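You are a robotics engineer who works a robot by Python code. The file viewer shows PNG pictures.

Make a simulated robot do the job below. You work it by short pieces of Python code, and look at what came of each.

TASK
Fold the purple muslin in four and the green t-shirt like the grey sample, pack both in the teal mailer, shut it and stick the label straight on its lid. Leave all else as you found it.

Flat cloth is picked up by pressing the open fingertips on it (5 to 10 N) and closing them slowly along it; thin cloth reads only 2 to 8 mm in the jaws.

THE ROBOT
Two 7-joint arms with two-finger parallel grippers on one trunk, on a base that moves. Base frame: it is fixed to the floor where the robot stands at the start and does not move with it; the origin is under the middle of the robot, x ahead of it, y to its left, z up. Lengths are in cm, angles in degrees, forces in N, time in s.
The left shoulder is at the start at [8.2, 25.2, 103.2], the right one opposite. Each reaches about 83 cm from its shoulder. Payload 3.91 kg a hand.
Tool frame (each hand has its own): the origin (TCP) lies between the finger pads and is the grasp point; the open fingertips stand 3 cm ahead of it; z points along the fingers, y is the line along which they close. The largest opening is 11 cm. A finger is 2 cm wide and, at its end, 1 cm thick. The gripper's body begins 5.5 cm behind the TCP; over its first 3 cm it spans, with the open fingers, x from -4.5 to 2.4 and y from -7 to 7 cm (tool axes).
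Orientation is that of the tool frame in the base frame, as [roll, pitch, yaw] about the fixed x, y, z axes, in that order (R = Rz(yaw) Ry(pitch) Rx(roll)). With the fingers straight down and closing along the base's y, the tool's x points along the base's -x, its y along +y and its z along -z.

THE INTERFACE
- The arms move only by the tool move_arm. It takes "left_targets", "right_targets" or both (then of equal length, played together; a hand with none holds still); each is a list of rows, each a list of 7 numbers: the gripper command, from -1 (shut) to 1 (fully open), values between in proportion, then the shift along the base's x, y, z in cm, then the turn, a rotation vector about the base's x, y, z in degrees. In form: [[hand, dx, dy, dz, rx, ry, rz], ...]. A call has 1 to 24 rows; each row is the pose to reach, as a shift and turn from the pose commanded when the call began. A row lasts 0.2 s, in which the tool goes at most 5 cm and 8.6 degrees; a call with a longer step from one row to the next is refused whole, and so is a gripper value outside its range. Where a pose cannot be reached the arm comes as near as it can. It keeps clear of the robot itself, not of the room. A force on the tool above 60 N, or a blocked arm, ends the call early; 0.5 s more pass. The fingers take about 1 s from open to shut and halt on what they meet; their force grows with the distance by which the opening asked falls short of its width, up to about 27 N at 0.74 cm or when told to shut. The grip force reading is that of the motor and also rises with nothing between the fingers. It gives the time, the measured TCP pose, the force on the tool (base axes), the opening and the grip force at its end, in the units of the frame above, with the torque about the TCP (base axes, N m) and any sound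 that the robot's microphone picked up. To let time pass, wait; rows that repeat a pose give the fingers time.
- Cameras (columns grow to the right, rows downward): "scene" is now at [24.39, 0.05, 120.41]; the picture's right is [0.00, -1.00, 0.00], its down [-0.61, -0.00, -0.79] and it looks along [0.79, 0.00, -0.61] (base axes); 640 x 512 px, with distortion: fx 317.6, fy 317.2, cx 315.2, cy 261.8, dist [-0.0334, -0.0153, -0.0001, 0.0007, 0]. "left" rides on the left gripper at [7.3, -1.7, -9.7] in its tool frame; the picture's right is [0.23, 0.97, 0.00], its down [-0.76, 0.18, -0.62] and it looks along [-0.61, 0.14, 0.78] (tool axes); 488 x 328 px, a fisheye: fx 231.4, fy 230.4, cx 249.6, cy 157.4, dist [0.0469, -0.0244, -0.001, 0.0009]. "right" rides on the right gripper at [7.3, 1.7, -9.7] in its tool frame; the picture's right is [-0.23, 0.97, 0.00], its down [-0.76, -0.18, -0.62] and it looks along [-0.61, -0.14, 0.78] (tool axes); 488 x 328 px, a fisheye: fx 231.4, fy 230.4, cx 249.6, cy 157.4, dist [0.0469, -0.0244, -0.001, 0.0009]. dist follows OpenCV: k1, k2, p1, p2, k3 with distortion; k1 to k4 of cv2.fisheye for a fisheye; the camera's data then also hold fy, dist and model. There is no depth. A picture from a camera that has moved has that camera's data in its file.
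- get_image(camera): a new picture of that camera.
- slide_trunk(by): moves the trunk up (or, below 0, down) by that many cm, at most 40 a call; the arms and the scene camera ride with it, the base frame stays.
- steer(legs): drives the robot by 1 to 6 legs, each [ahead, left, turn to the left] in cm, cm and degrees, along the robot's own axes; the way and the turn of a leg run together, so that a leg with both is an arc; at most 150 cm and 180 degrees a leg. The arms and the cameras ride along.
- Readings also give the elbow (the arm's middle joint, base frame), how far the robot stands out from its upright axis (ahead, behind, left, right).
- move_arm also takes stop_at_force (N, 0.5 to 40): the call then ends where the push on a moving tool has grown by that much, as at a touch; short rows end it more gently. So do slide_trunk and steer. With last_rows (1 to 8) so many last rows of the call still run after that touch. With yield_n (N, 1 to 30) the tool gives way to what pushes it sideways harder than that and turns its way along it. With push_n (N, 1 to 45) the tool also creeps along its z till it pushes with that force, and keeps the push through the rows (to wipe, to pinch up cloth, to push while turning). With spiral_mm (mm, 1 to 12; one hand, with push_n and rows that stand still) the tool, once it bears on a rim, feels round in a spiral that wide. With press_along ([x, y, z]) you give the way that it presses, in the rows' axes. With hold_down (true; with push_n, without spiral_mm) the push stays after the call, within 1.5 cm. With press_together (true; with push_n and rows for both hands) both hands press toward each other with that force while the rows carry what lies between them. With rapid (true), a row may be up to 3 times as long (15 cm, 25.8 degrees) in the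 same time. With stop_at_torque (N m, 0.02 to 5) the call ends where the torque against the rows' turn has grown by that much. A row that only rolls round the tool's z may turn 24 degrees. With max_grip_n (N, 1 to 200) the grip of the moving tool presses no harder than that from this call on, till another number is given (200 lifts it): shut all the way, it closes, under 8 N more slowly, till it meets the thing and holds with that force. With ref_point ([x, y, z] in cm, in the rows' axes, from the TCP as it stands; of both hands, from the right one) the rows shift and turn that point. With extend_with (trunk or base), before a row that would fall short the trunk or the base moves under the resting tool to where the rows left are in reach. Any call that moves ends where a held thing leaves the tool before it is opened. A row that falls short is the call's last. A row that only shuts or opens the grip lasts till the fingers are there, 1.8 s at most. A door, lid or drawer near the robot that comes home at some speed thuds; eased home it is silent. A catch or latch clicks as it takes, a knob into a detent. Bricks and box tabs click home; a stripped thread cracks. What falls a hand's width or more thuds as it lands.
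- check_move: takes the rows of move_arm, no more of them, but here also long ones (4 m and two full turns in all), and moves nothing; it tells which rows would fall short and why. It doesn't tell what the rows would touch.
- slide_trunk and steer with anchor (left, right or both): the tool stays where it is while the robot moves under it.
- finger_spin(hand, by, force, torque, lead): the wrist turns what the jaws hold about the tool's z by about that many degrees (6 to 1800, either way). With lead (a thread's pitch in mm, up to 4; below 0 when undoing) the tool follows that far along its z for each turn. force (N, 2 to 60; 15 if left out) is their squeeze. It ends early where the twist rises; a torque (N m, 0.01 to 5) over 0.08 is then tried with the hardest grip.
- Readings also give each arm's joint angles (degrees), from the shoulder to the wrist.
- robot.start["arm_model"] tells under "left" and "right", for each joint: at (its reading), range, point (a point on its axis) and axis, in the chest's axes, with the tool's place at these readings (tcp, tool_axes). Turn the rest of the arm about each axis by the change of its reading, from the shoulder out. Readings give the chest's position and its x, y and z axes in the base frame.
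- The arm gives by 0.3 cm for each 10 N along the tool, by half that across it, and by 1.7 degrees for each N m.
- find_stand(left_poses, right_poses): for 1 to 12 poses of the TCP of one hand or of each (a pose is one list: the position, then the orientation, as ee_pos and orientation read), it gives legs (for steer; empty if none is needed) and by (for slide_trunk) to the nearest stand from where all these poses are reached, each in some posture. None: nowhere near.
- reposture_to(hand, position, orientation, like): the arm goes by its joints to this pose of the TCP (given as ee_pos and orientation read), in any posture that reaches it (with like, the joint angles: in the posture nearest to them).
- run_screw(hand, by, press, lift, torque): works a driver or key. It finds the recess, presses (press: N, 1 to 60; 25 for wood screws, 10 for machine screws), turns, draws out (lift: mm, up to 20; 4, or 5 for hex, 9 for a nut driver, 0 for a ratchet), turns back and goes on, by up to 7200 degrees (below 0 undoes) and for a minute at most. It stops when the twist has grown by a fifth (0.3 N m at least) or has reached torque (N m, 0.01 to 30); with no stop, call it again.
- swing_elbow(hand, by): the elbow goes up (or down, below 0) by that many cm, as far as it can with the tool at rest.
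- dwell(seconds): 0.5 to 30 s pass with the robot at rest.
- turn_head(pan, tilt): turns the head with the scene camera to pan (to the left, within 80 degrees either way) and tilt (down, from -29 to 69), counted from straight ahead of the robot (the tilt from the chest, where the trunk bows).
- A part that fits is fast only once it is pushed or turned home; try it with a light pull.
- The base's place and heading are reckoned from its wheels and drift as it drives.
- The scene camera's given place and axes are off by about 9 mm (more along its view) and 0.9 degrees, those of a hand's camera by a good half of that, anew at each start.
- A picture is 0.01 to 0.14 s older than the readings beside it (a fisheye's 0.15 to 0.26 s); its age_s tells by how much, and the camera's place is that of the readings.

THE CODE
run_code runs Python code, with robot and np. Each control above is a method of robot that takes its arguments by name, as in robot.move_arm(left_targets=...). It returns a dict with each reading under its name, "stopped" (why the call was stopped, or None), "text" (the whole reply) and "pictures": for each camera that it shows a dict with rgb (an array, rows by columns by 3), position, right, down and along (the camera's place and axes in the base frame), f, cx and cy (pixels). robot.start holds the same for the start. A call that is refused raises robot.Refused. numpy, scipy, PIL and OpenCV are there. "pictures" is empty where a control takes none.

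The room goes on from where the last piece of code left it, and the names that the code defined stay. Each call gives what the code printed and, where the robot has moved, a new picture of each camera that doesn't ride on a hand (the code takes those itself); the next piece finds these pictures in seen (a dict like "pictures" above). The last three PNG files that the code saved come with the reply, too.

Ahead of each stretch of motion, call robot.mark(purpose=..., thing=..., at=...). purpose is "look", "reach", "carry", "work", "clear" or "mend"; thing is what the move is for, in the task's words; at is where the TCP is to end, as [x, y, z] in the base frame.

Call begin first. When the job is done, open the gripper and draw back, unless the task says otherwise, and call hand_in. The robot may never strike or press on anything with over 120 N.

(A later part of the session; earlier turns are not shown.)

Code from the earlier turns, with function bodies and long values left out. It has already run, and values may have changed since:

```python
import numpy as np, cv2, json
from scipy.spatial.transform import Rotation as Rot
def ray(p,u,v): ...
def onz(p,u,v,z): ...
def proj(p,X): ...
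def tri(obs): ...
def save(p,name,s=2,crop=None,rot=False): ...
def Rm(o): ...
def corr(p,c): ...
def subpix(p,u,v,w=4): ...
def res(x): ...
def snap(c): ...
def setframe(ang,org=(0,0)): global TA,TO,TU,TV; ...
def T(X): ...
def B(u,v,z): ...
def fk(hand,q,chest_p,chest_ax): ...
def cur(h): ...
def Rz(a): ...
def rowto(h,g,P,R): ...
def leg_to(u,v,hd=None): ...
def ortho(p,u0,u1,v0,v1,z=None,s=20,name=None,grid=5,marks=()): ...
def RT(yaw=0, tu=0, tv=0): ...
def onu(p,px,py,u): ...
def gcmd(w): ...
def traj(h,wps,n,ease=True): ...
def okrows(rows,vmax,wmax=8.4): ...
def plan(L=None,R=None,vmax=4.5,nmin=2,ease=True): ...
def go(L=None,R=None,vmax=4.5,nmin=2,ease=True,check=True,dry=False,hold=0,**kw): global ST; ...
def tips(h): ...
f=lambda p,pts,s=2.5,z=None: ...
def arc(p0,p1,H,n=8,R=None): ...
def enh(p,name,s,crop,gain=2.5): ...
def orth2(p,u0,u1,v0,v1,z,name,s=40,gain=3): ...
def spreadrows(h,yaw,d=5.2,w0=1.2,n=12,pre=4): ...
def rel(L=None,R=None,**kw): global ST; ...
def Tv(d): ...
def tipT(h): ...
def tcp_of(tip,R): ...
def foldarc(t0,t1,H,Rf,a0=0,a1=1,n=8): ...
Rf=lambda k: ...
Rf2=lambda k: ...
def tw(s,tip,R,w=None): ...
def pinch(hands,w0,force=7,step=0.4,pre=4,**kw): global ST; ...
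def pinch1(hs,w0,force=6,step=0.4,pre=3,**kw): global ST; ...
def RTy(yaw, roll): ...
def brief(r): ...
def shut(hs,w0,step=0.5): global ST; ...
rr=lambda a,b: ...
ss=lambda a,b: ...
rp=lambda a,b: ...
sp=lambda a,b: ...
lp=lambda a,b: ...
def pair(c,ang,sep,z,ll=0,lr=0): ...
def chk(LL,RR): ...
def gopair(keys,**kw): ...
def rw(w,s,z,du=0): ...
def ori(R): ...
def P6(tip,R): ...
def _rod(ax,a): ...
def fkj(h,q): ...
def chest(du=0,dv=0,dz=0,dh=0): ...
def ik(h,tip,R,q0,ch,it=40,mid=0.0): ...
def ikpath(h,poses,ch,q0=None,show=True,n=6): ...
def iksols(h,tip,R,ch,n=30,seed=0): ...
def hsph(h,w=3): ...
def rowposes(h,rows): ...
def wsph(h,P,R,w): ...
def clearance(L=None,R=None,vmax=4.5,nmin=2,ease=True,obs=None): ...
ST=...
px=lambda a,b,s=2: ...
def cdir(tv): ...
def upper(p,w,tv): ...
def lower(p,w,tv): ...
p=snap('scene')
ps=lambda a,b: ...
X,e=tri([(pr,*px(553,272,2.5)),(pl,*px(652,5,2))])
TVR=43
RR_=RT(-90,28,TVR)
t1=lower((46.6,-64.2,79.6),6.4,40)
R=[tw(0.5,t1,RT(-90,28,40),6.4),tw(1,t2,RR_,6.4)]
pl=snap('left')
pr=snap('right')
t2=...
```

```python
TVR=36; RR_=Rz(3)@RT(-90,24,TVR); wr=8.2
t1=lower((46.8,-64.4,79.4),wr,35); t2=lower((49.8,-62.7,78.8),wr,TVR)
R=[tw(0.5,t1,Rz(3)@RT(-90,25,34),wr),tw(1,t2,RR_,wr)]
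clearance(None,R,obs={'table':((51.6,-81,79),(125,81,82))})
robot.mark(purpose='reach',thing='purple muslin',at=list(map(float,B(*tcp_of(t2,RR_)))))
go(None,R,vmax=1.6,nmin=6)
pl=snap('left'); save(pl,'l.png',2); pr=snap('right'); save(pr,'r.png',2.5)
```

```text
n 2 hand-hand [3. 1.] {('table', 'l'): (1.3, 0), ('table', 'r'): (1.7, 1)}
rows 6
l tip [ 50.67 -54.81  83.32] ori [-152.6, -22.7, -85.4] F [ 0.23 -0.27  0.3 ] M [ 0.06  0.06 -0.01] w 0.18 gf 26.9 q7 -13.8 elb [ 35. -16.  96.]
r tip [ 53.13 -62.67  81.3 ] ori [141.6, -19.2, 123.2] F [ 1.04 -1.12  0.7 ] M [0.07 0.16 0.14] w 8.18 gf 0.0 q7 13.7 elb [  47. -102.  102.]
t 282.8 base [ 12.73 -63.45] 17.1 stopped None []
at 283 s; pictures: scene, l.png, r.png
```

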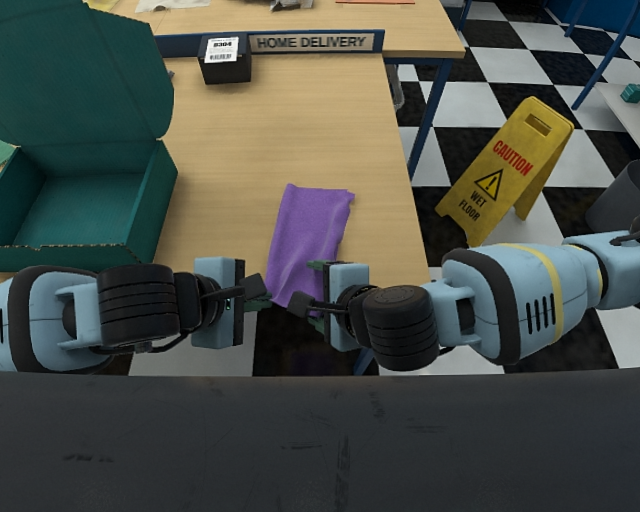

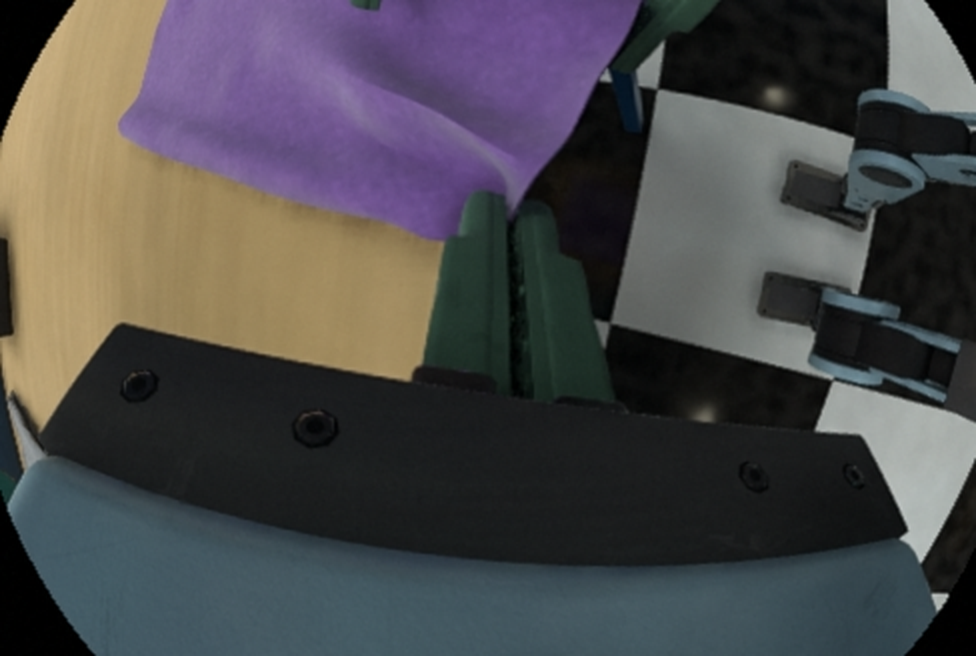

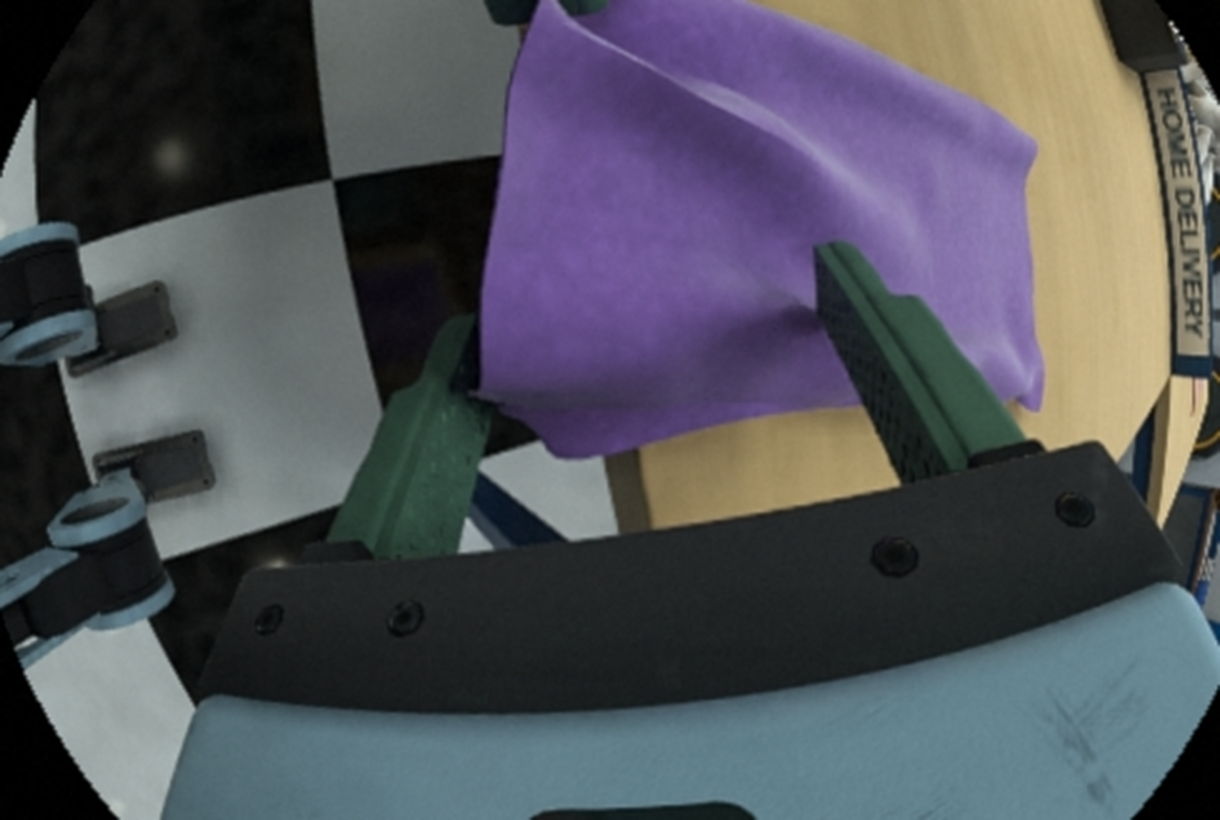

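```python
t0=tipT('right')
path=[((49.8,-62.8,79.5),7.6),((49.8,-62.9,80.3),6.6),((49.9,-63.0,81.1),5.5),((50.0,-63.0,81.8),4.4),((50.2,-63.0,82.3),3.3),((50.35,-63,82.6),2.3),((50.5,-63,82.8),1.4),((50.5,-63,82.9),0.6),((50.5,-63,83.0),0)]
rows=[(w,*(lower(q,w,TVR)-t0)) for q,w in path]
robot.mark(purpose='work',thing='purple muslin',at=list(map(float,B(*tcp_of((50.5,-63,83),RR_)))))
rel(R=rows)
pl=snap('left'); save(pl,'l.png',2); pr=snap('right'); save(pr,'r.png',2.5)
p=snap('scene'); save(p,'s.png',6,(235,150,385,340))
```

```text
l tip [ 50.67 -54.8   83.33] ori [-152.6, -22.7, -85.4] F [ 0.04 -0.22  0.3 ] M [0.05 0.05 0.  ] w 0.18 gf 27.2 q7 -13.7 elb [ 35. -16.  96.]
r tip [ 50.45 -63.    82.97] ori [141.4, -19.2, 123.3] F [ 1.19 -0.96  2.1 ] M [0.04 0.08 0.1 ] w 0.22 gf 27.2 q7 16.3 elb [  47. -102.  102.]
t 284.9 base [ 12.73 -63.45] 17.1 stopped None []
at 285 s; pictures: scene, l.png, r.png, s.png
```

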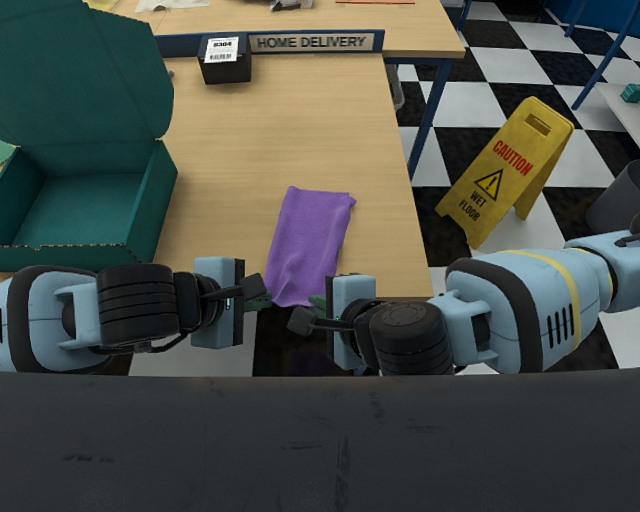

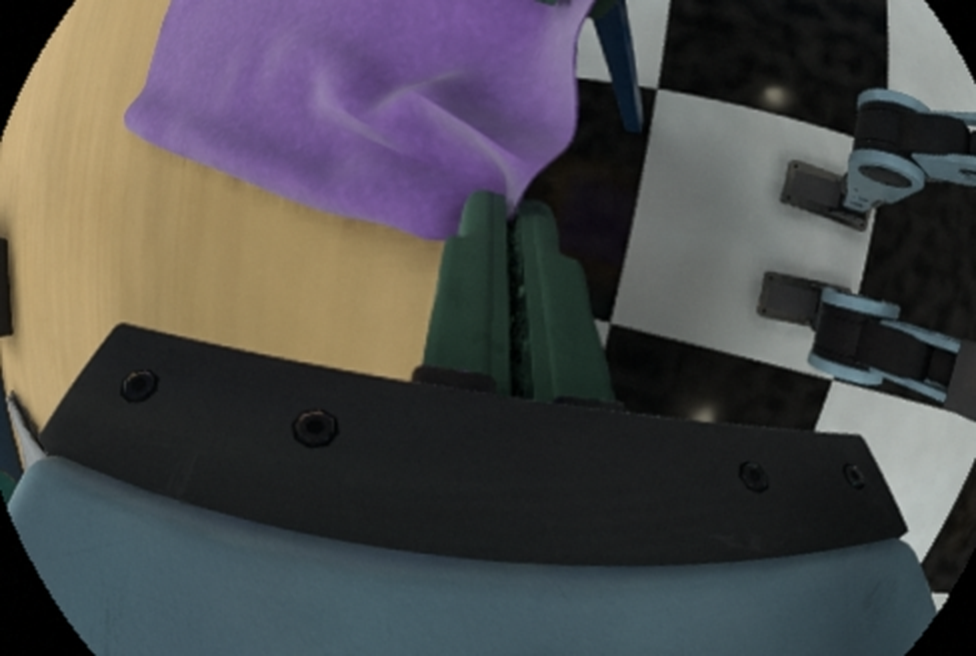

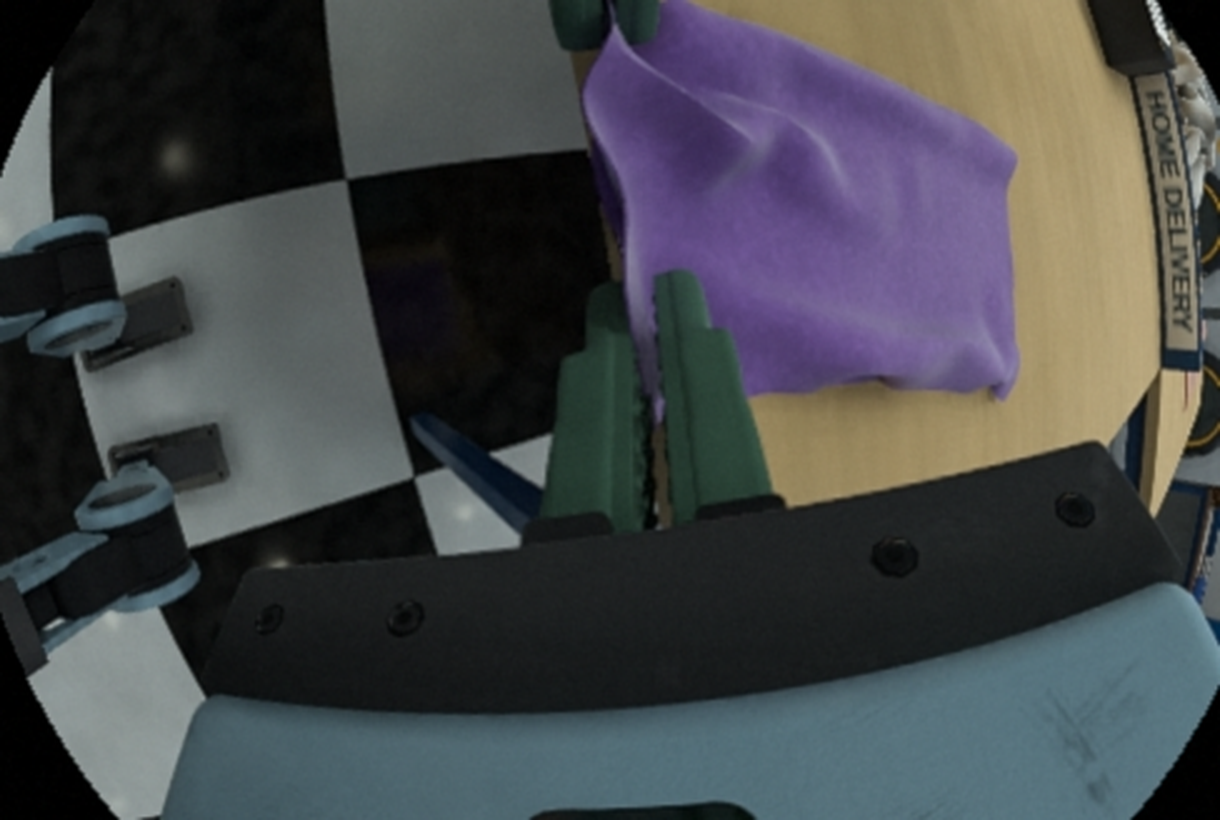

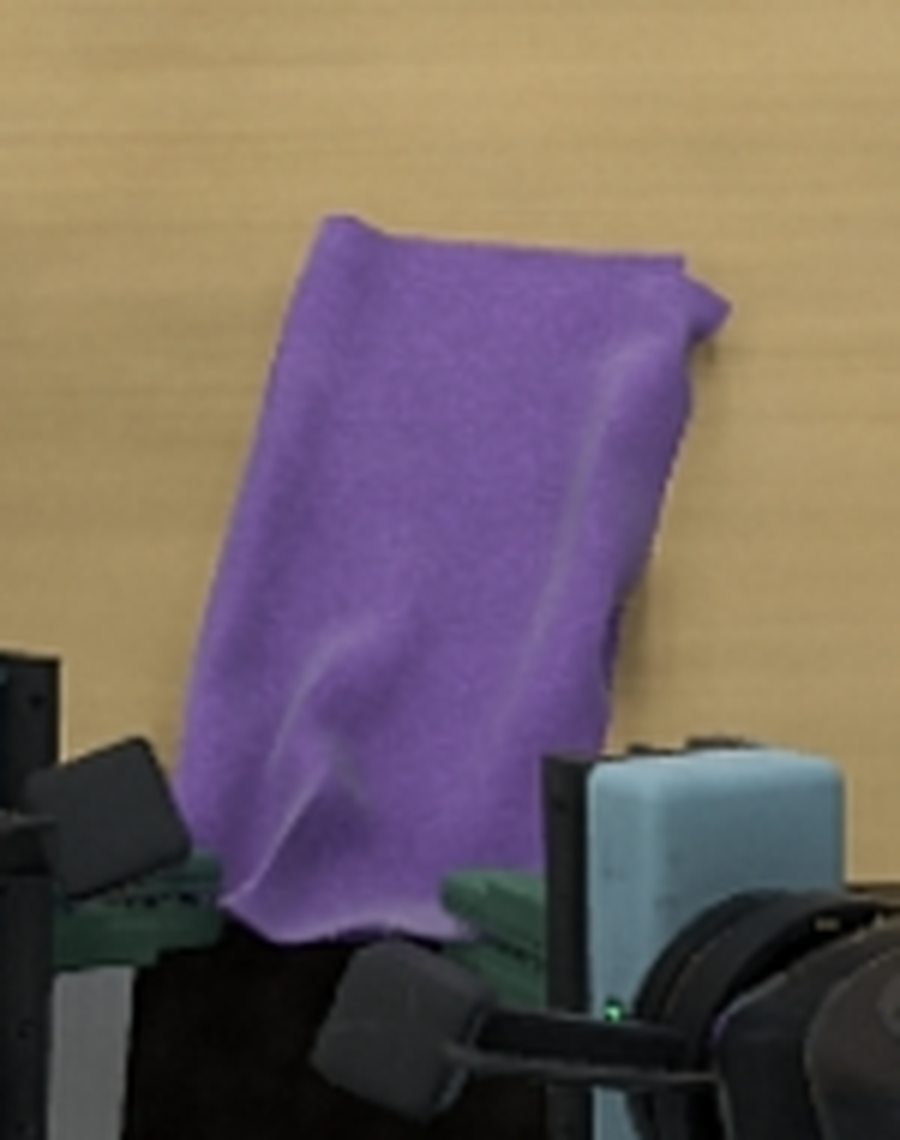

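```python
print('Lcam far fold',f(pl,[(124,122)],2,z=83)); print('Rcam',f(pr,[(1017,157),(1003,400),(1018,360)],z=82.5))
L0=tipT('left');R0=tipT('right')
L1=np.array([73.2,-57.4,83.9]);R1=np.array([72.3,-66.6,83.7])
RLf=lambda k: Rz(-6*k)@RT(90,-25,25-37*k)
RRf=lambda k: Rz(3-9*k)@RT(-90,24+2*k,36-48*k)
L=foldarc(L0,L1,10,RLf,0,0.6); R=foldarc(R0,R1,10.2,RRf,0,0.6)
# spread a little early
R=[(s,p_+np.array([0,-0.6*min(1,3*s)*(1-0.6*s),0]),Rr,w) for s,p_,Rr,w in R]
clearance(L,R)
print(chk([(L1,RLf(1)),(L1+[4,0,0],RLf(0.8))],[(R1,RRf(1)),(R1+[4,0,0],RRf(0.8))]))
robot.mark(purpose='work',thing='purple muslin',at=list(map(float,B(*tcp_of(L1,RLf(1))))))
go(L,R,vmax=2.2,nmin=10)
pl=snap('left'); save(pl,'l.png',2); pr=snap('right'); save(pr,'r.png',2)
p=snap('scene'); save(p,'s.png',6,(235,130,385,320))
```

```text
Lcam far fold [array([ 74.7 , -57.07,  83.  ])]
Rcam [array([ 76.03, -58.16,  82.5 ]), array([ 71.19, -70.68,  82.5 ]), array([ 73.37, -69.04,  82.5 ])]
n 8 hand-hand [2. 2. 2. 2. 2. 2. 2. 2.] {}
every row is in reach
rows 15
l tip [ 65.41 -56.51  93.23] ori [-177.2, -24.9, -79.2] F [-0.   -1.87  0.6 ] M [-0.04  0.01 -0.02] w 0.18 gf 26.9 q7 -35.3 elb [ 47. -24. 103.]
r tip [ 64.74 -65.53  93.1 ] ori [172.2, -25.0, 106.3] F [0.27 0.96 0.1 ] M [0.09 0.   0.01] w 0.22 gf 27.1 q7 -16.9 elb [  50. -103.  112.]
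t 288.3 base [ 12.73 -63.45] 17.1 stopped None []
at 288 s; pictures: scene, l.png, r.png, s.png
```

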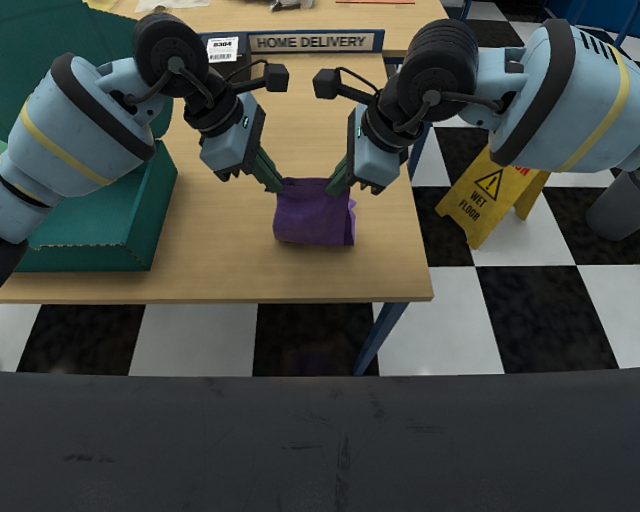

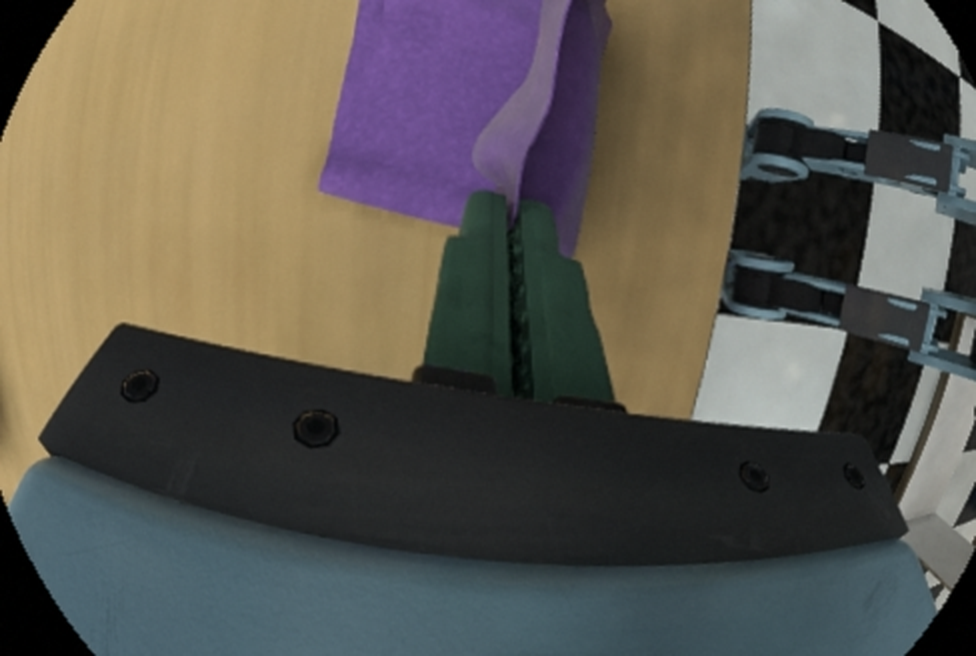

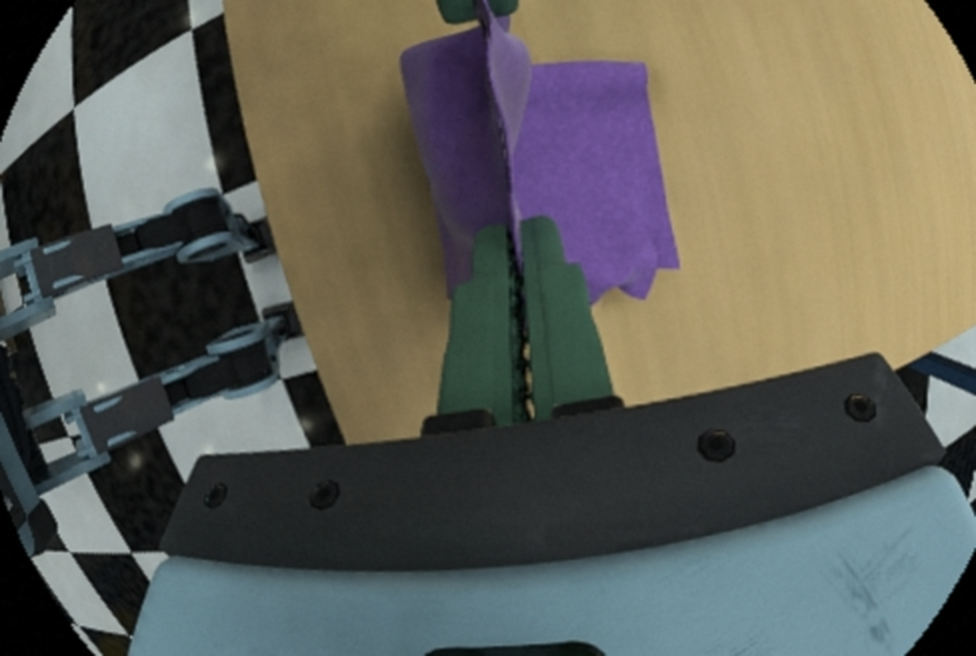

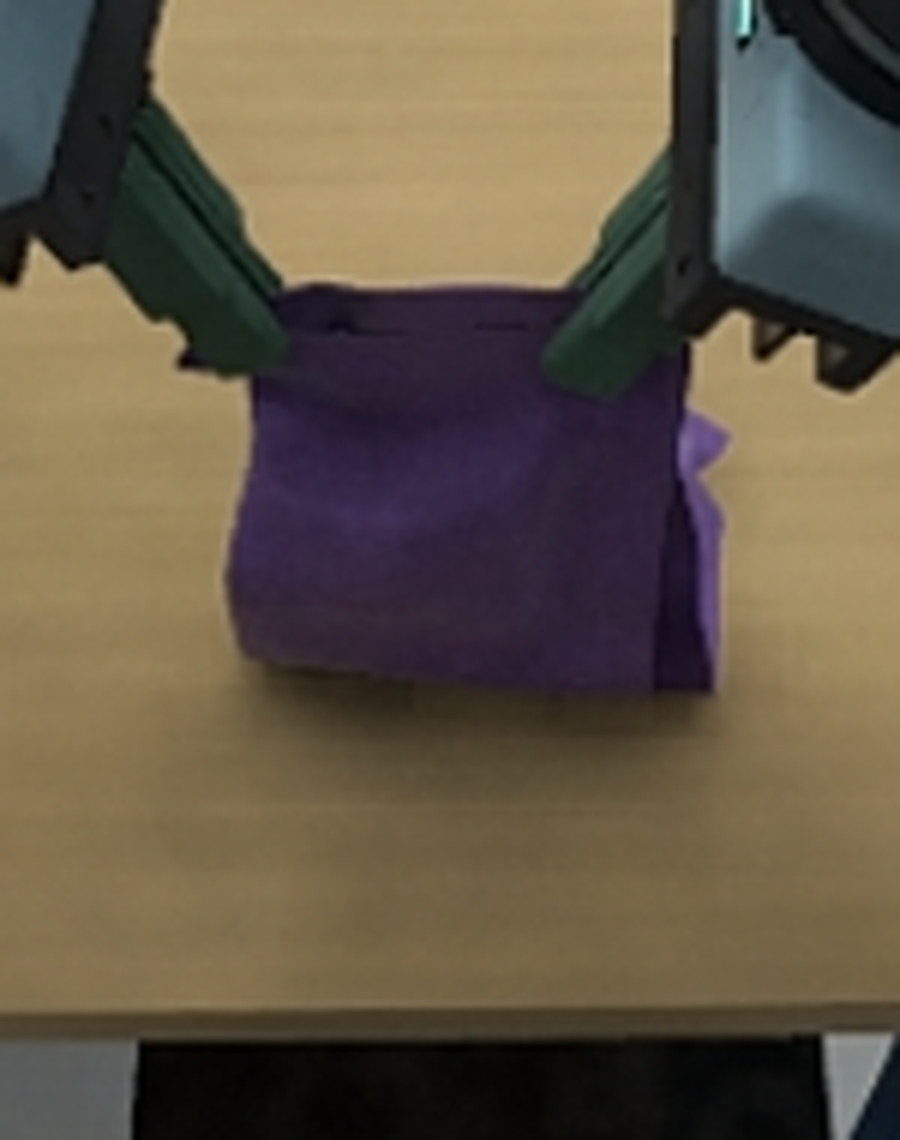

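```python
a=f(pl,[(319,190),(358,0),(450,225),(575,255)],2,z=82.7); b=f(pr,[(645,62),(680,267),(647,299),(535,64)],2,z=82.5); print(a,b)
```

```text
[array([ 74.3 , -56.81,  82.7 ]), array([ 73.79, -67.32,  82.7 ]), array([ 67.21, -55.72,  82.7 ]), array([ 60.54, -55.07,  82.7 ])] [array([ 74.62, -57.76,  82.5 ]), array([ 73.85, -69.51,  82.5 ]), array([ 71.53, -70.83,  82.5 ]), array([ 68.53, -56.78,  82.5 ])]
at 288 s; pictures: none, as the robot has not moved
```

```python
L1=np.array([72.6,-57.8,83.8]);R1=np.array([71.9,-66.6,83.6])
for tv in(-30,-22,-14):
    RLe=Rz(-4)@RT(90,-25,tv); RRe=Rz(-4)@RT(-90,25,tv)
    t=chk([(L1,RLe),(L1+[3.5,0,0.6],RLe)],[(R1,RRe),(R1+[3.5,0,0.6],RRe)]); print(tv,t[:200])
    if 'every' in t: break
L=[tw(0.35,(69,-57.2,90.8),Rz(-4)@RT(90,-25,tv*0.3)),tw(0.7,(71.6,-57.6,87),Rz(-4)@RT(90,-25,tv*0.7)),tw(1,L1,RLe)]
R=[tw(0.35,(68.3,-66,90.7),Rz(-4)@RT(-90,25,tv*0.3)),tw(0.7,(70.9,-66.4,86.8),Rz(-4)@RT(-90,25,tv*0.7)),tw(1,R1,RRe)]
clearance(L,R,obs={'table':((51.6,-81,79),(125,81,82))})
go(L,R,vmax=2.2,nmin=8)
pl=snap('left'); save(pl,'l.png',2); pr=snap('right'); save(pr,'r.png',2)
p=snap('scene'); save(p,'s.png',6,(235,130,385,320))
```

```text
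-30 left hand would fall short: row 1, 2 (row 1: the arm is stretched; short by 1.8 cm and 4.0 degrees; no clear posture reaches the last pose from here; it does with the base 10.0 cm ahead and 0.0 to the
-22 left hand would fall short: row 2 (row 2: the arm is stretched; short by 3.6 cm and 0.0 degrees; the last pose is in reach with the trunk moved by -15.0 cm; with extend_with the robot looks for a plac
-14 left hand would fall short: row 2 (row 2: the arm is stretched; short by 0.7 cm and 0.0 degrees; the last pose is in reach with the trunk moved by -5.0 cm; with extend_with the robot looks for a place
n 4 hand-hand [1. 1. 1. 1.] {('table', 'l'): (1.4, 3), ('table', 'r'): (1.2, 3)}
rows 10
l tip [ 72.6  -57.81  83.74] ori [164.9, -24.2, -71.8] F [-0.17  0.15  0.4 ] M [-0.02 -0.06  0.01] w 0.18 gf 26.5 q7 -60.1 elb [ 50. -36. 104.]
r tip [ 71.96 -66.68  83.58] ori [-164.8, -23.9, 95.4] F [-1.13 -1.45  1.3 ] M [ 0.11 -0.18 -0.11] w 0.22 gf 26.9 q7 -45.4 elb [ 52. -95. 106.]
t 290.8 base [ 12.73 -63.45] 17.1 stopped None []
at 291 s; pictures: scene, l.png, r.png, s.png
```

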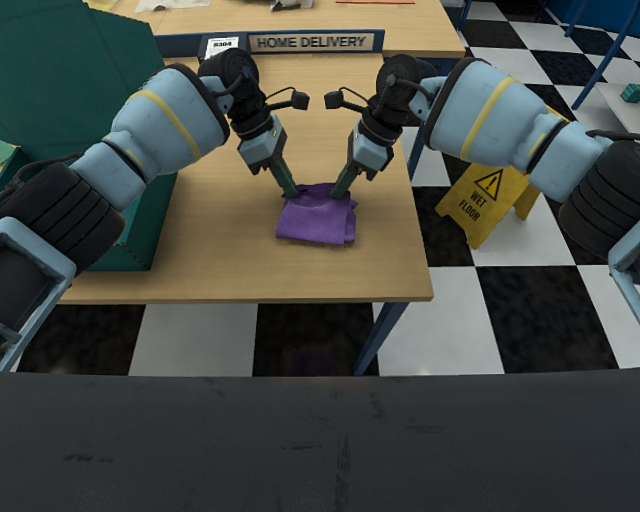

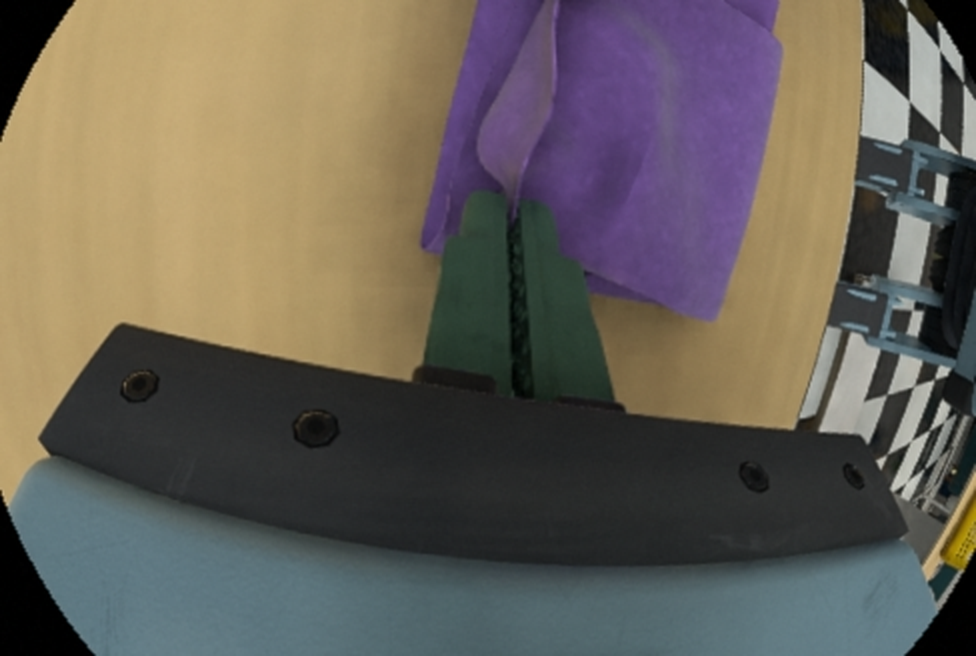

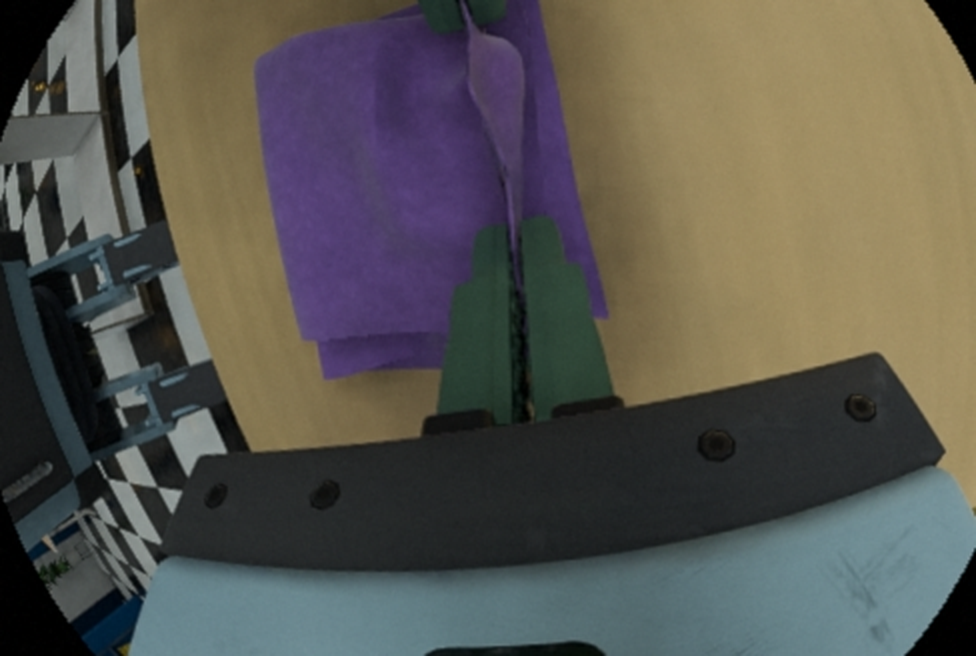

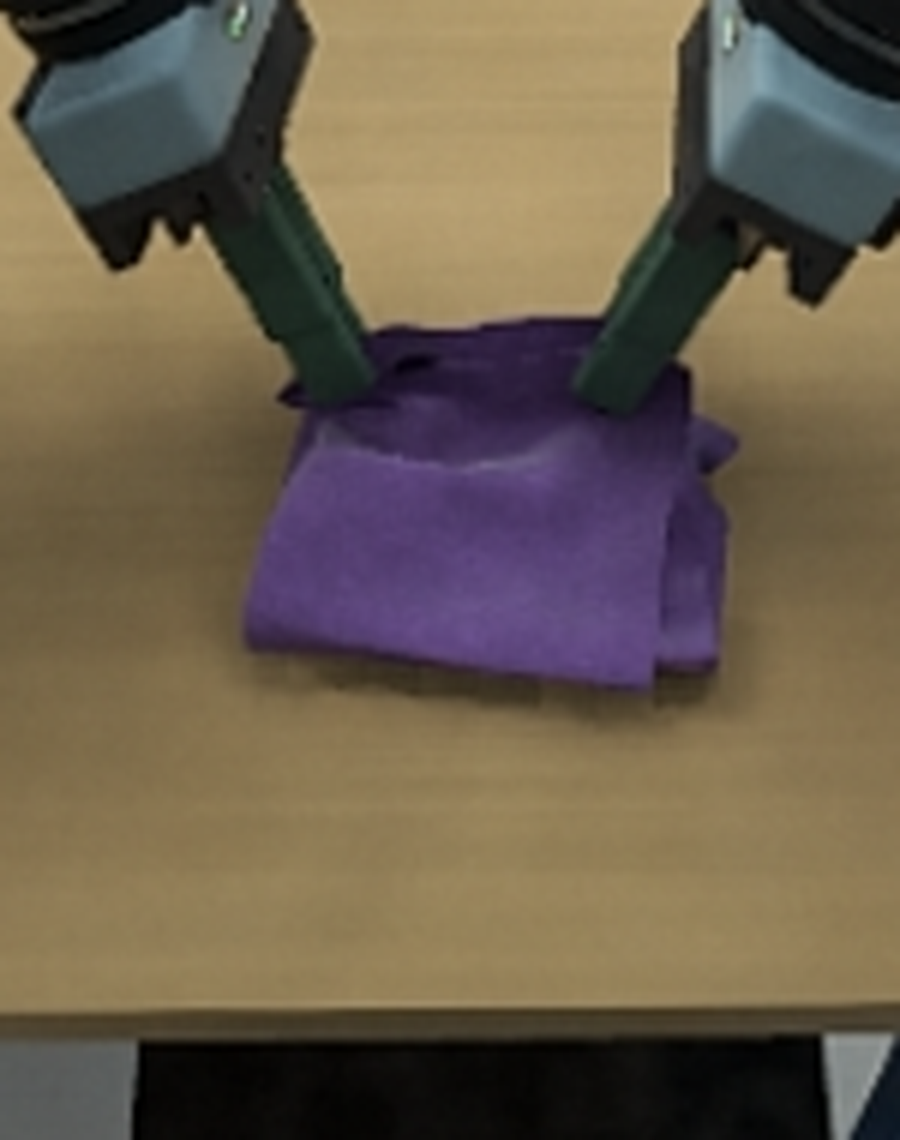

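```python
def rr(w,du,dz,dv=0,t=0): return (w,du,dv,dz,(0,-t,0))
Lr=[rr(1.6,0.4,0),rr(1.6,1.1,0.1,0,2),rr(1.6,2.0,0.3,0,4),rr(1.6,2.9,0.6,0,6),rr(1.6,3.6,1.3,0.2,9),rr(1.8,3.8,3,1,12),rr(2.2,2.8,6,2.5,14),rr(2.6,0.5,9,4.5,16),rr(3,-2.5,11.5,6.5,18),rr(3,-5.5,13,8,19)]
Rr=[rr(1.6,0.4,0),rr(1.6,1.2,0.1,0,2),rr(1.6,2.2,0.3,0,4),rr(1.6,3.2,0.6,0,6),rr(1.6,4.0,1.3,-0.2,9),rr(1.8,4.2,3,-1,12),rr(2.2,3.2,6,-2.5,14),rr(2.6,0.8,9,-4.5,16),rr(3,-2.2,11.5,-6.5,18),rr(3,-5,13,-8,19)]
def relrows(rows):
    out=[]
    for r_ in rows:
        d=r_[1]*TU+r_[2]*TV+np.array([0,0,r_[3]]); rv=np.zeros(3) if len(r_)<5 else r_[4][0]*TU+r_[4][1]*TV+np.array([0,0,r_[4][2]])
        out.append([gcmd(r_[0]),*map(float,d),*map(float,rv)])
    return out
def tiprel(h,rows):
    "rows (w,du,dv,dz,rotvec) meant for the fingertip -> rows for the TCP"
    p0,R0=cur(h); out=[]
    for r_ in rows:
        rv=np.zeros(3) if len(r_)<5 else r_[4][0]*TU+r_[4][1]*TV+np.array([0,0,r_[4][2]])
        R1=Rot.from_rotvec(np.radians(rv)).as_matrix()@R0; c=Tv(3*(R0[:,2]-R1[:,2]))
        out.append((r_[0],r_[1]+c[0],r_[2]+c[1],r_[3]+c[2],r_[4] if len(r_)>4 else (0,0,0)))
    return out
Lr=tiprel('left',Lr);Rr=tiprel('right',Rr)
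t=robot.check_move(left_targets=relrows(Lr),right_targets=relrows(Rr))['text']; print(t)
if 'every' in t:
    robot.mark(purpose='clear',thing='purple muslin',at=list(map(float,B(67,-50,100))))
    rel(L=Lr,R=Rr)
pl=snap('left'); save(pl,'l.png',2); pr=snap('right'); save(pr,'r.png',2)
p=snap('scene'); save(p,'s.png',6,(235,130,385,320))
```

```text
every row is in reach
l tip [ 67.11 -49.74  96.68] ori [-174.4, -23.3, -80.7] F [0.25 0.14 0.2 ] M [ 0.    0.01 -0.02] w 3.0 gf 0.1 q7 -41.8 elb [ 45. -20. 106.]
r tip [ 66.94 -74.64  96.54] ori [174.4, -26.2, 104.5] F [ 0.77 -0.94  0.5 ] M [0.07 0.1  0.05] w 3.03 gf 0.0 q7 -29.8 elb [  46. -109.  113.]
t 293.4 base [ 12.74 -63.46] 17.1 stopped None []
at 293 s; pictures: scene, l.png, r.png, s.png
```

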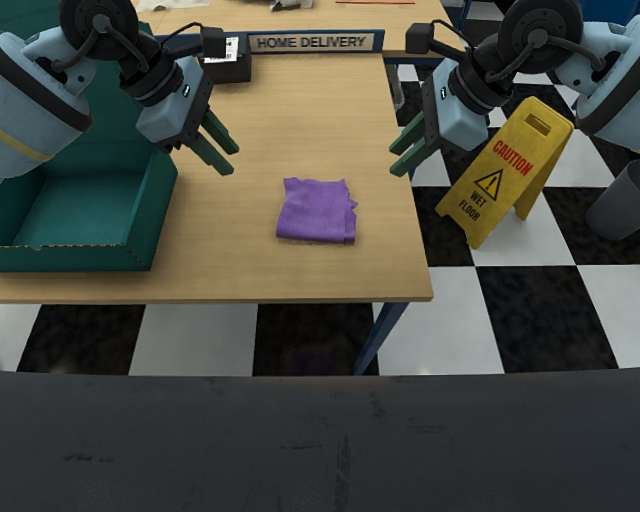

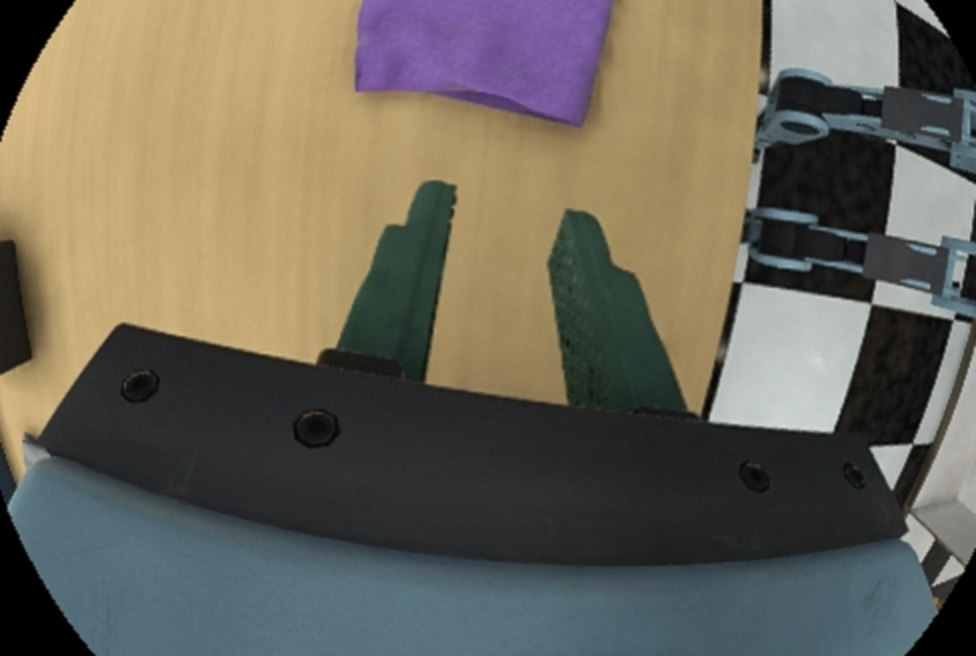

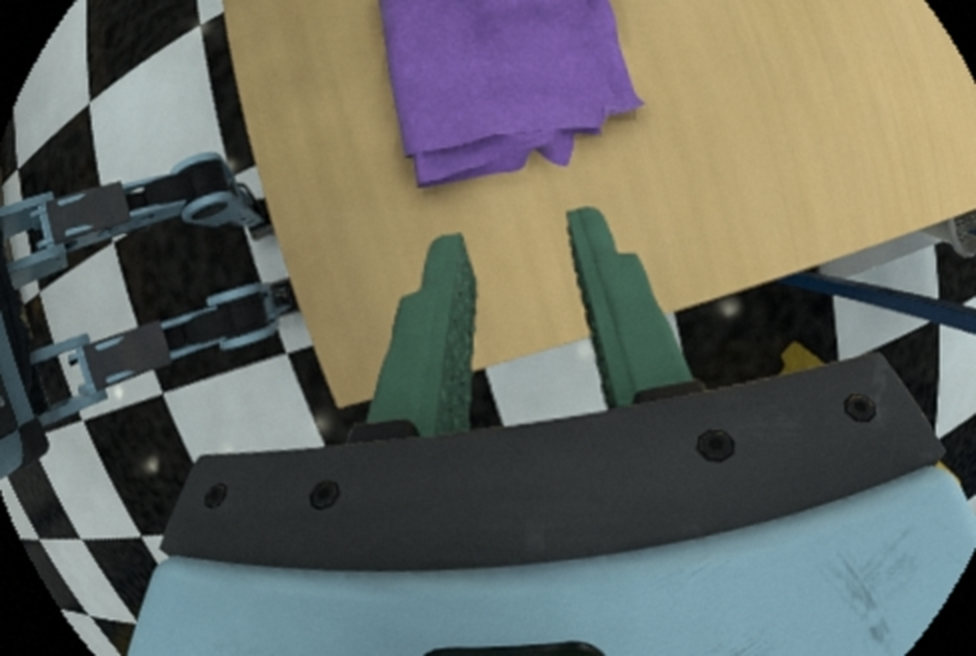

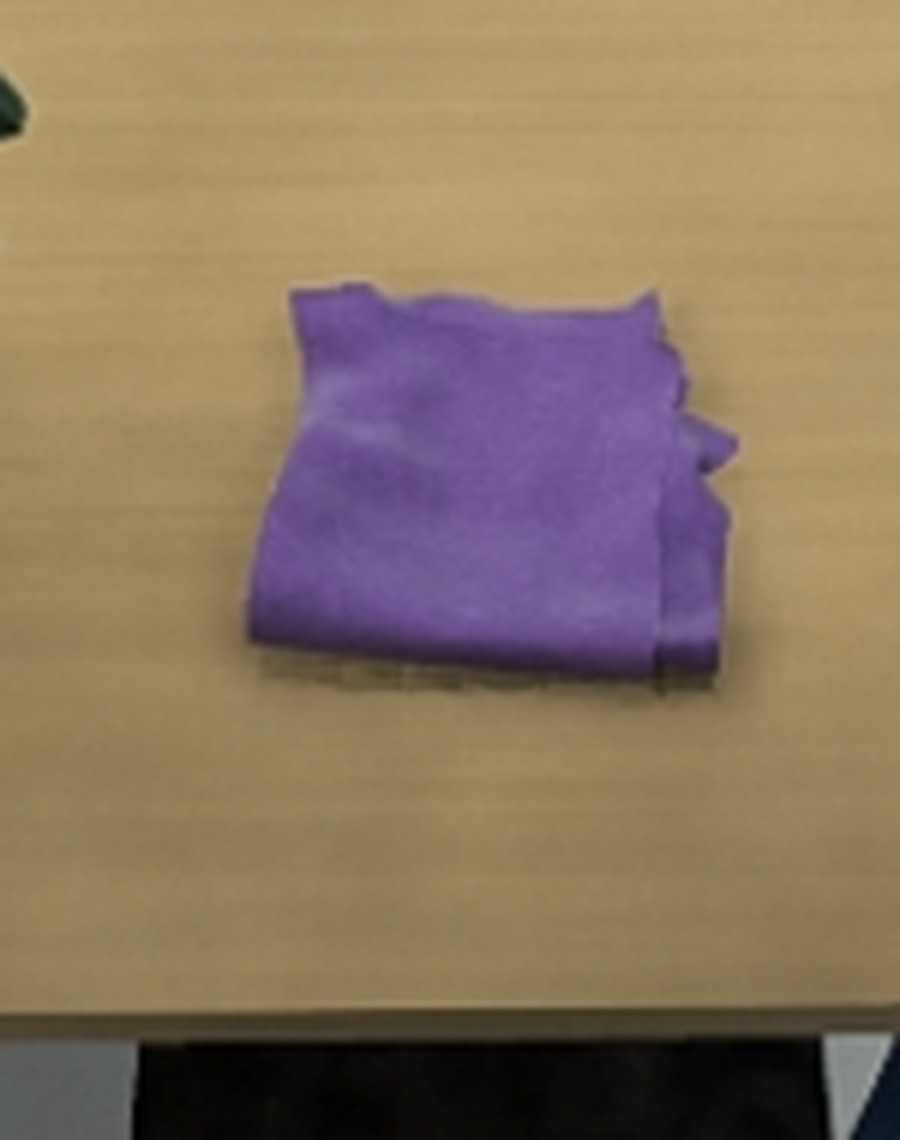

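```python
ortho(p,55,80,-76,-50,s=30,name='o.png',z=83)
L=[tw(1,(56,-42,104),RT(90,-10,10))]; R=[tw(1,(56,-84,104),RT(-90,10,10))]
clearance(L,R)
robot.mark(purpose='reach',thing='green t-shirt',at=list(map(float,B(58,55,107))))
if go(L,R):
    x,y,h=ST['robot x, y, heading']; print(leg_to(15,36,17.1))
    ST=robot.steer(legs=[[0,99,0]]); brief(ST)
    ST=robot.turn_head(pan=-8,tilt=35)
p=snap('scene'); save(p,'s.png',2)
```

```text
n 6 hand-hand [18. 20. 22. 24. 26. 27.] {('lid', 'l'): (5.7, 0)}
rows 6
l tip [ 55.98 -42.05 104.12] ori [-169.5, -10.0, -75.8] F [-0.11 -0.39  0.2 ] M [ 0.05 -0.01 -0.01] w 3.0 gf 0.0 q7 -21.4 elb [ 40. -13. 112.]
r tip [ 55.96 -84.02 104.09] ori [169.8, -9.8, 107.3] F [ 0.21 -0.37  0.  ] M [0.05 0.03 0.01] w 3.03 gf 0.1 q7 -20.6 elb [  40. -115.  118.]
t 295.1 base [ 12.73 -63.46] 17.1 stopped None []
[4.799077529753035, 99.37308323837286, 0.0]
l tip [ 52.82  60.55 104.09] ori [-169.6, -10.0, -75.6] F [ 0.34  0.11 -0.1 ] M [-0.01  0.03 -0.01] w 3.0 gf 0.1 q7 -21.5 elb [ 37.  90. 112.]
r tip [ 52.96  18.57 104.03] ori [169.9, -9.8, 107.5] F [-0.07 -0.6   0.  ] M [ 0.06 -0.02  0.  ] w 3.03 gf 0.1 q7 -20.7 elb [ 37. -13. 118.]
t 304.1 base [ 9.99 38.52] 17.2 stopped None []
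at 305 s; pictures: scene, o.png, s.png
```

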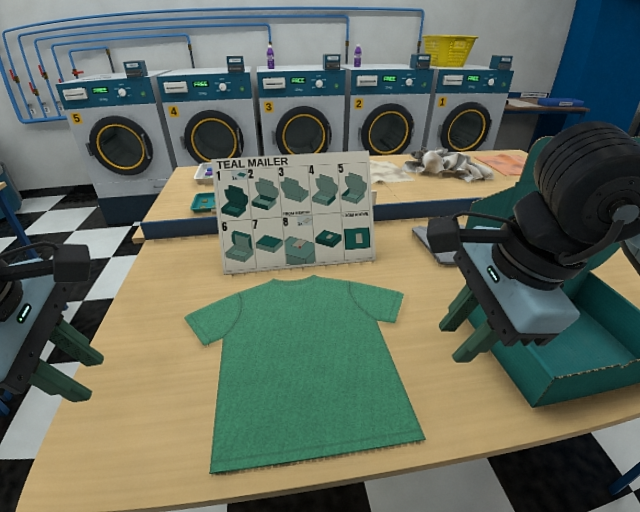

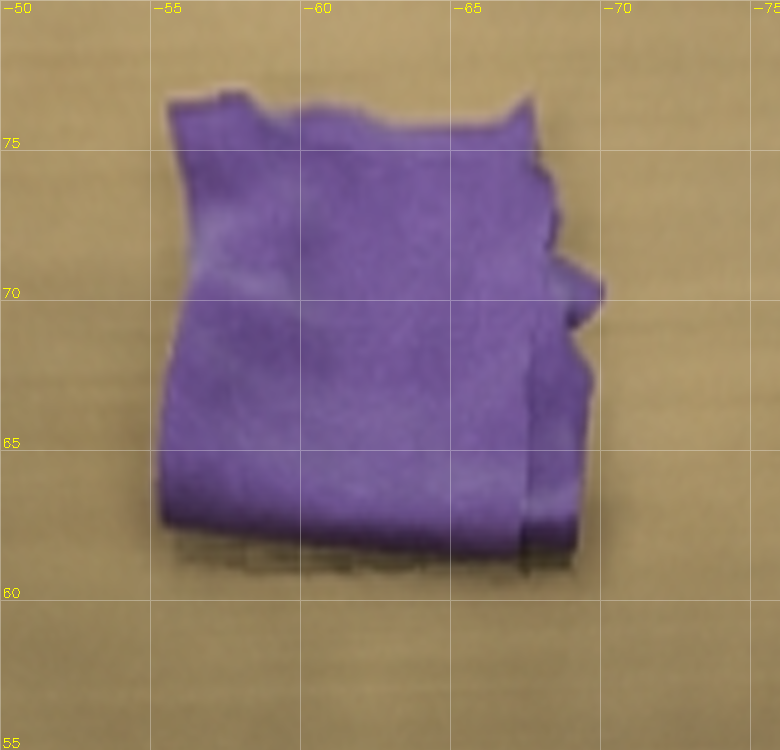

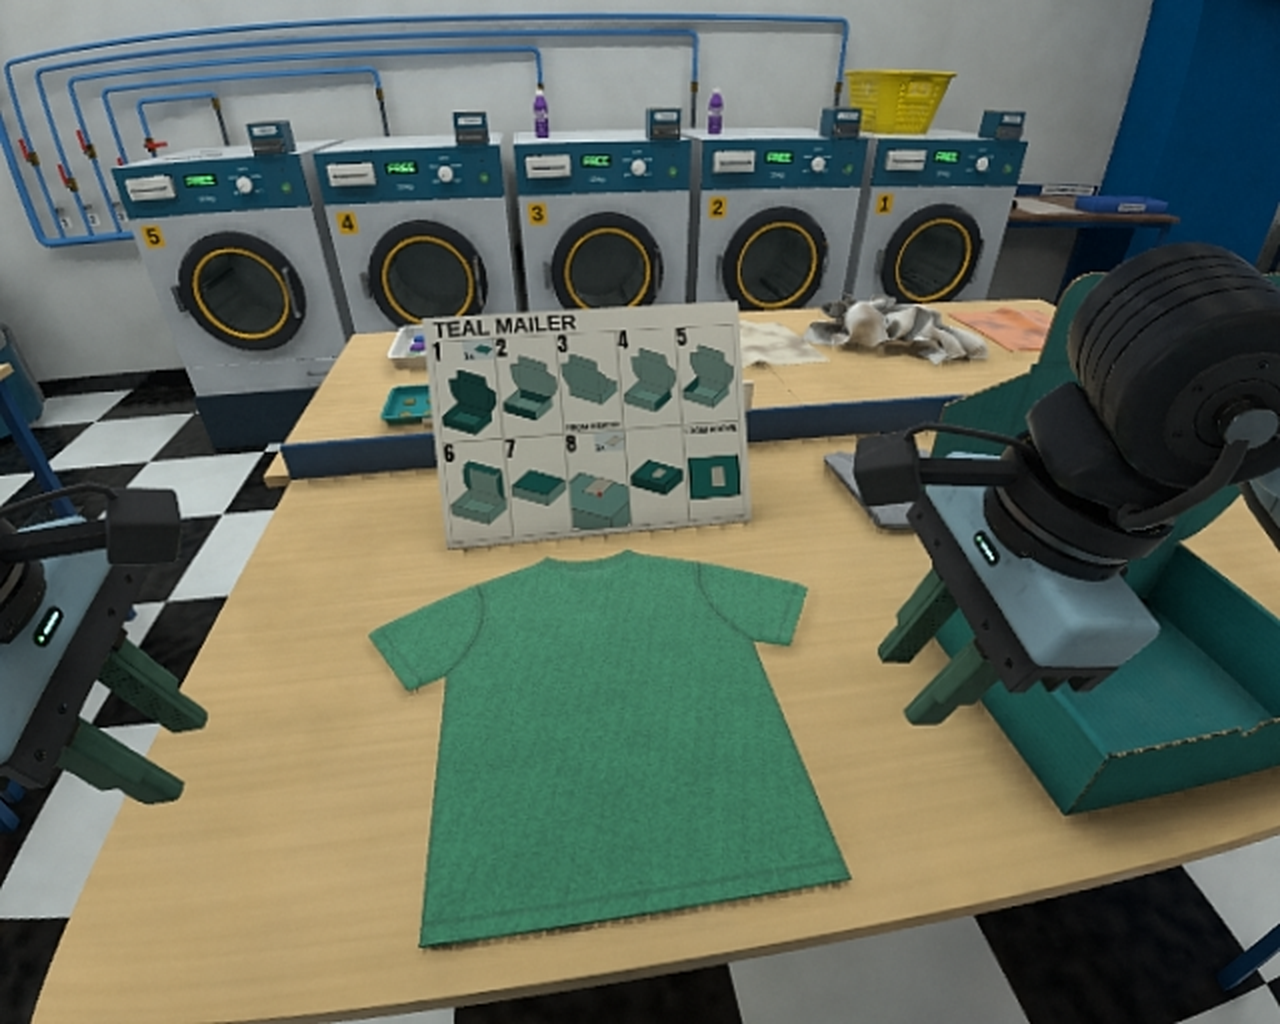

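```python
save(p,'s.png',8,(205,145,385,280))
ortho(p,48,125,-25,85,s=11,name='o.png',z=82.1)
print('edge',f(p,[(300,1015),(700,950),(1000,895),(1270,828)],2))
print('left end',f(p,[(60,970),(280,500)],2))
print('shirt',f(p,[(420,946),(851,879),(444,677),(409,690),(369,636),(478,587),(547,558),(628,549),(698,562),(807,587),(793,644),(755,642)],2,z=82.2))
```

```text
edge [array([47.11, 59.26, 82.  ]), array([48.62, 31.17, 82.  ]), array([49.36,  7.25, 82.  ]), array([ 50.24, -19.95,  82.  ])]
left end [array([50.57, 78.63, 82.  ]), array([114.92,  82.18,  82.  ])]
shirt [array([50.94, 51.46, 82.2 ]), array([52.11, 18.43, 82.2 ]), array([76.89, 52.79, 82.2 ]), array([75.51, 56.18, 82.2 ]), array([83.92, 62.05, 82.2 ]), array([91.05, 50.44, 82.2 ]), array([95.83, 41.98, 82.2 ]), array([96.5 , 31.32, 82.2 ]), array([92.71, 22.68, 82.2 ]), array([86.33, 10.4 , 82.2 ]), array([77.29, 15.1 , 82.2 ]), array([78.08, 19.17, 82.2 ])]
at 305 s; pictures: s.png, o.png
```

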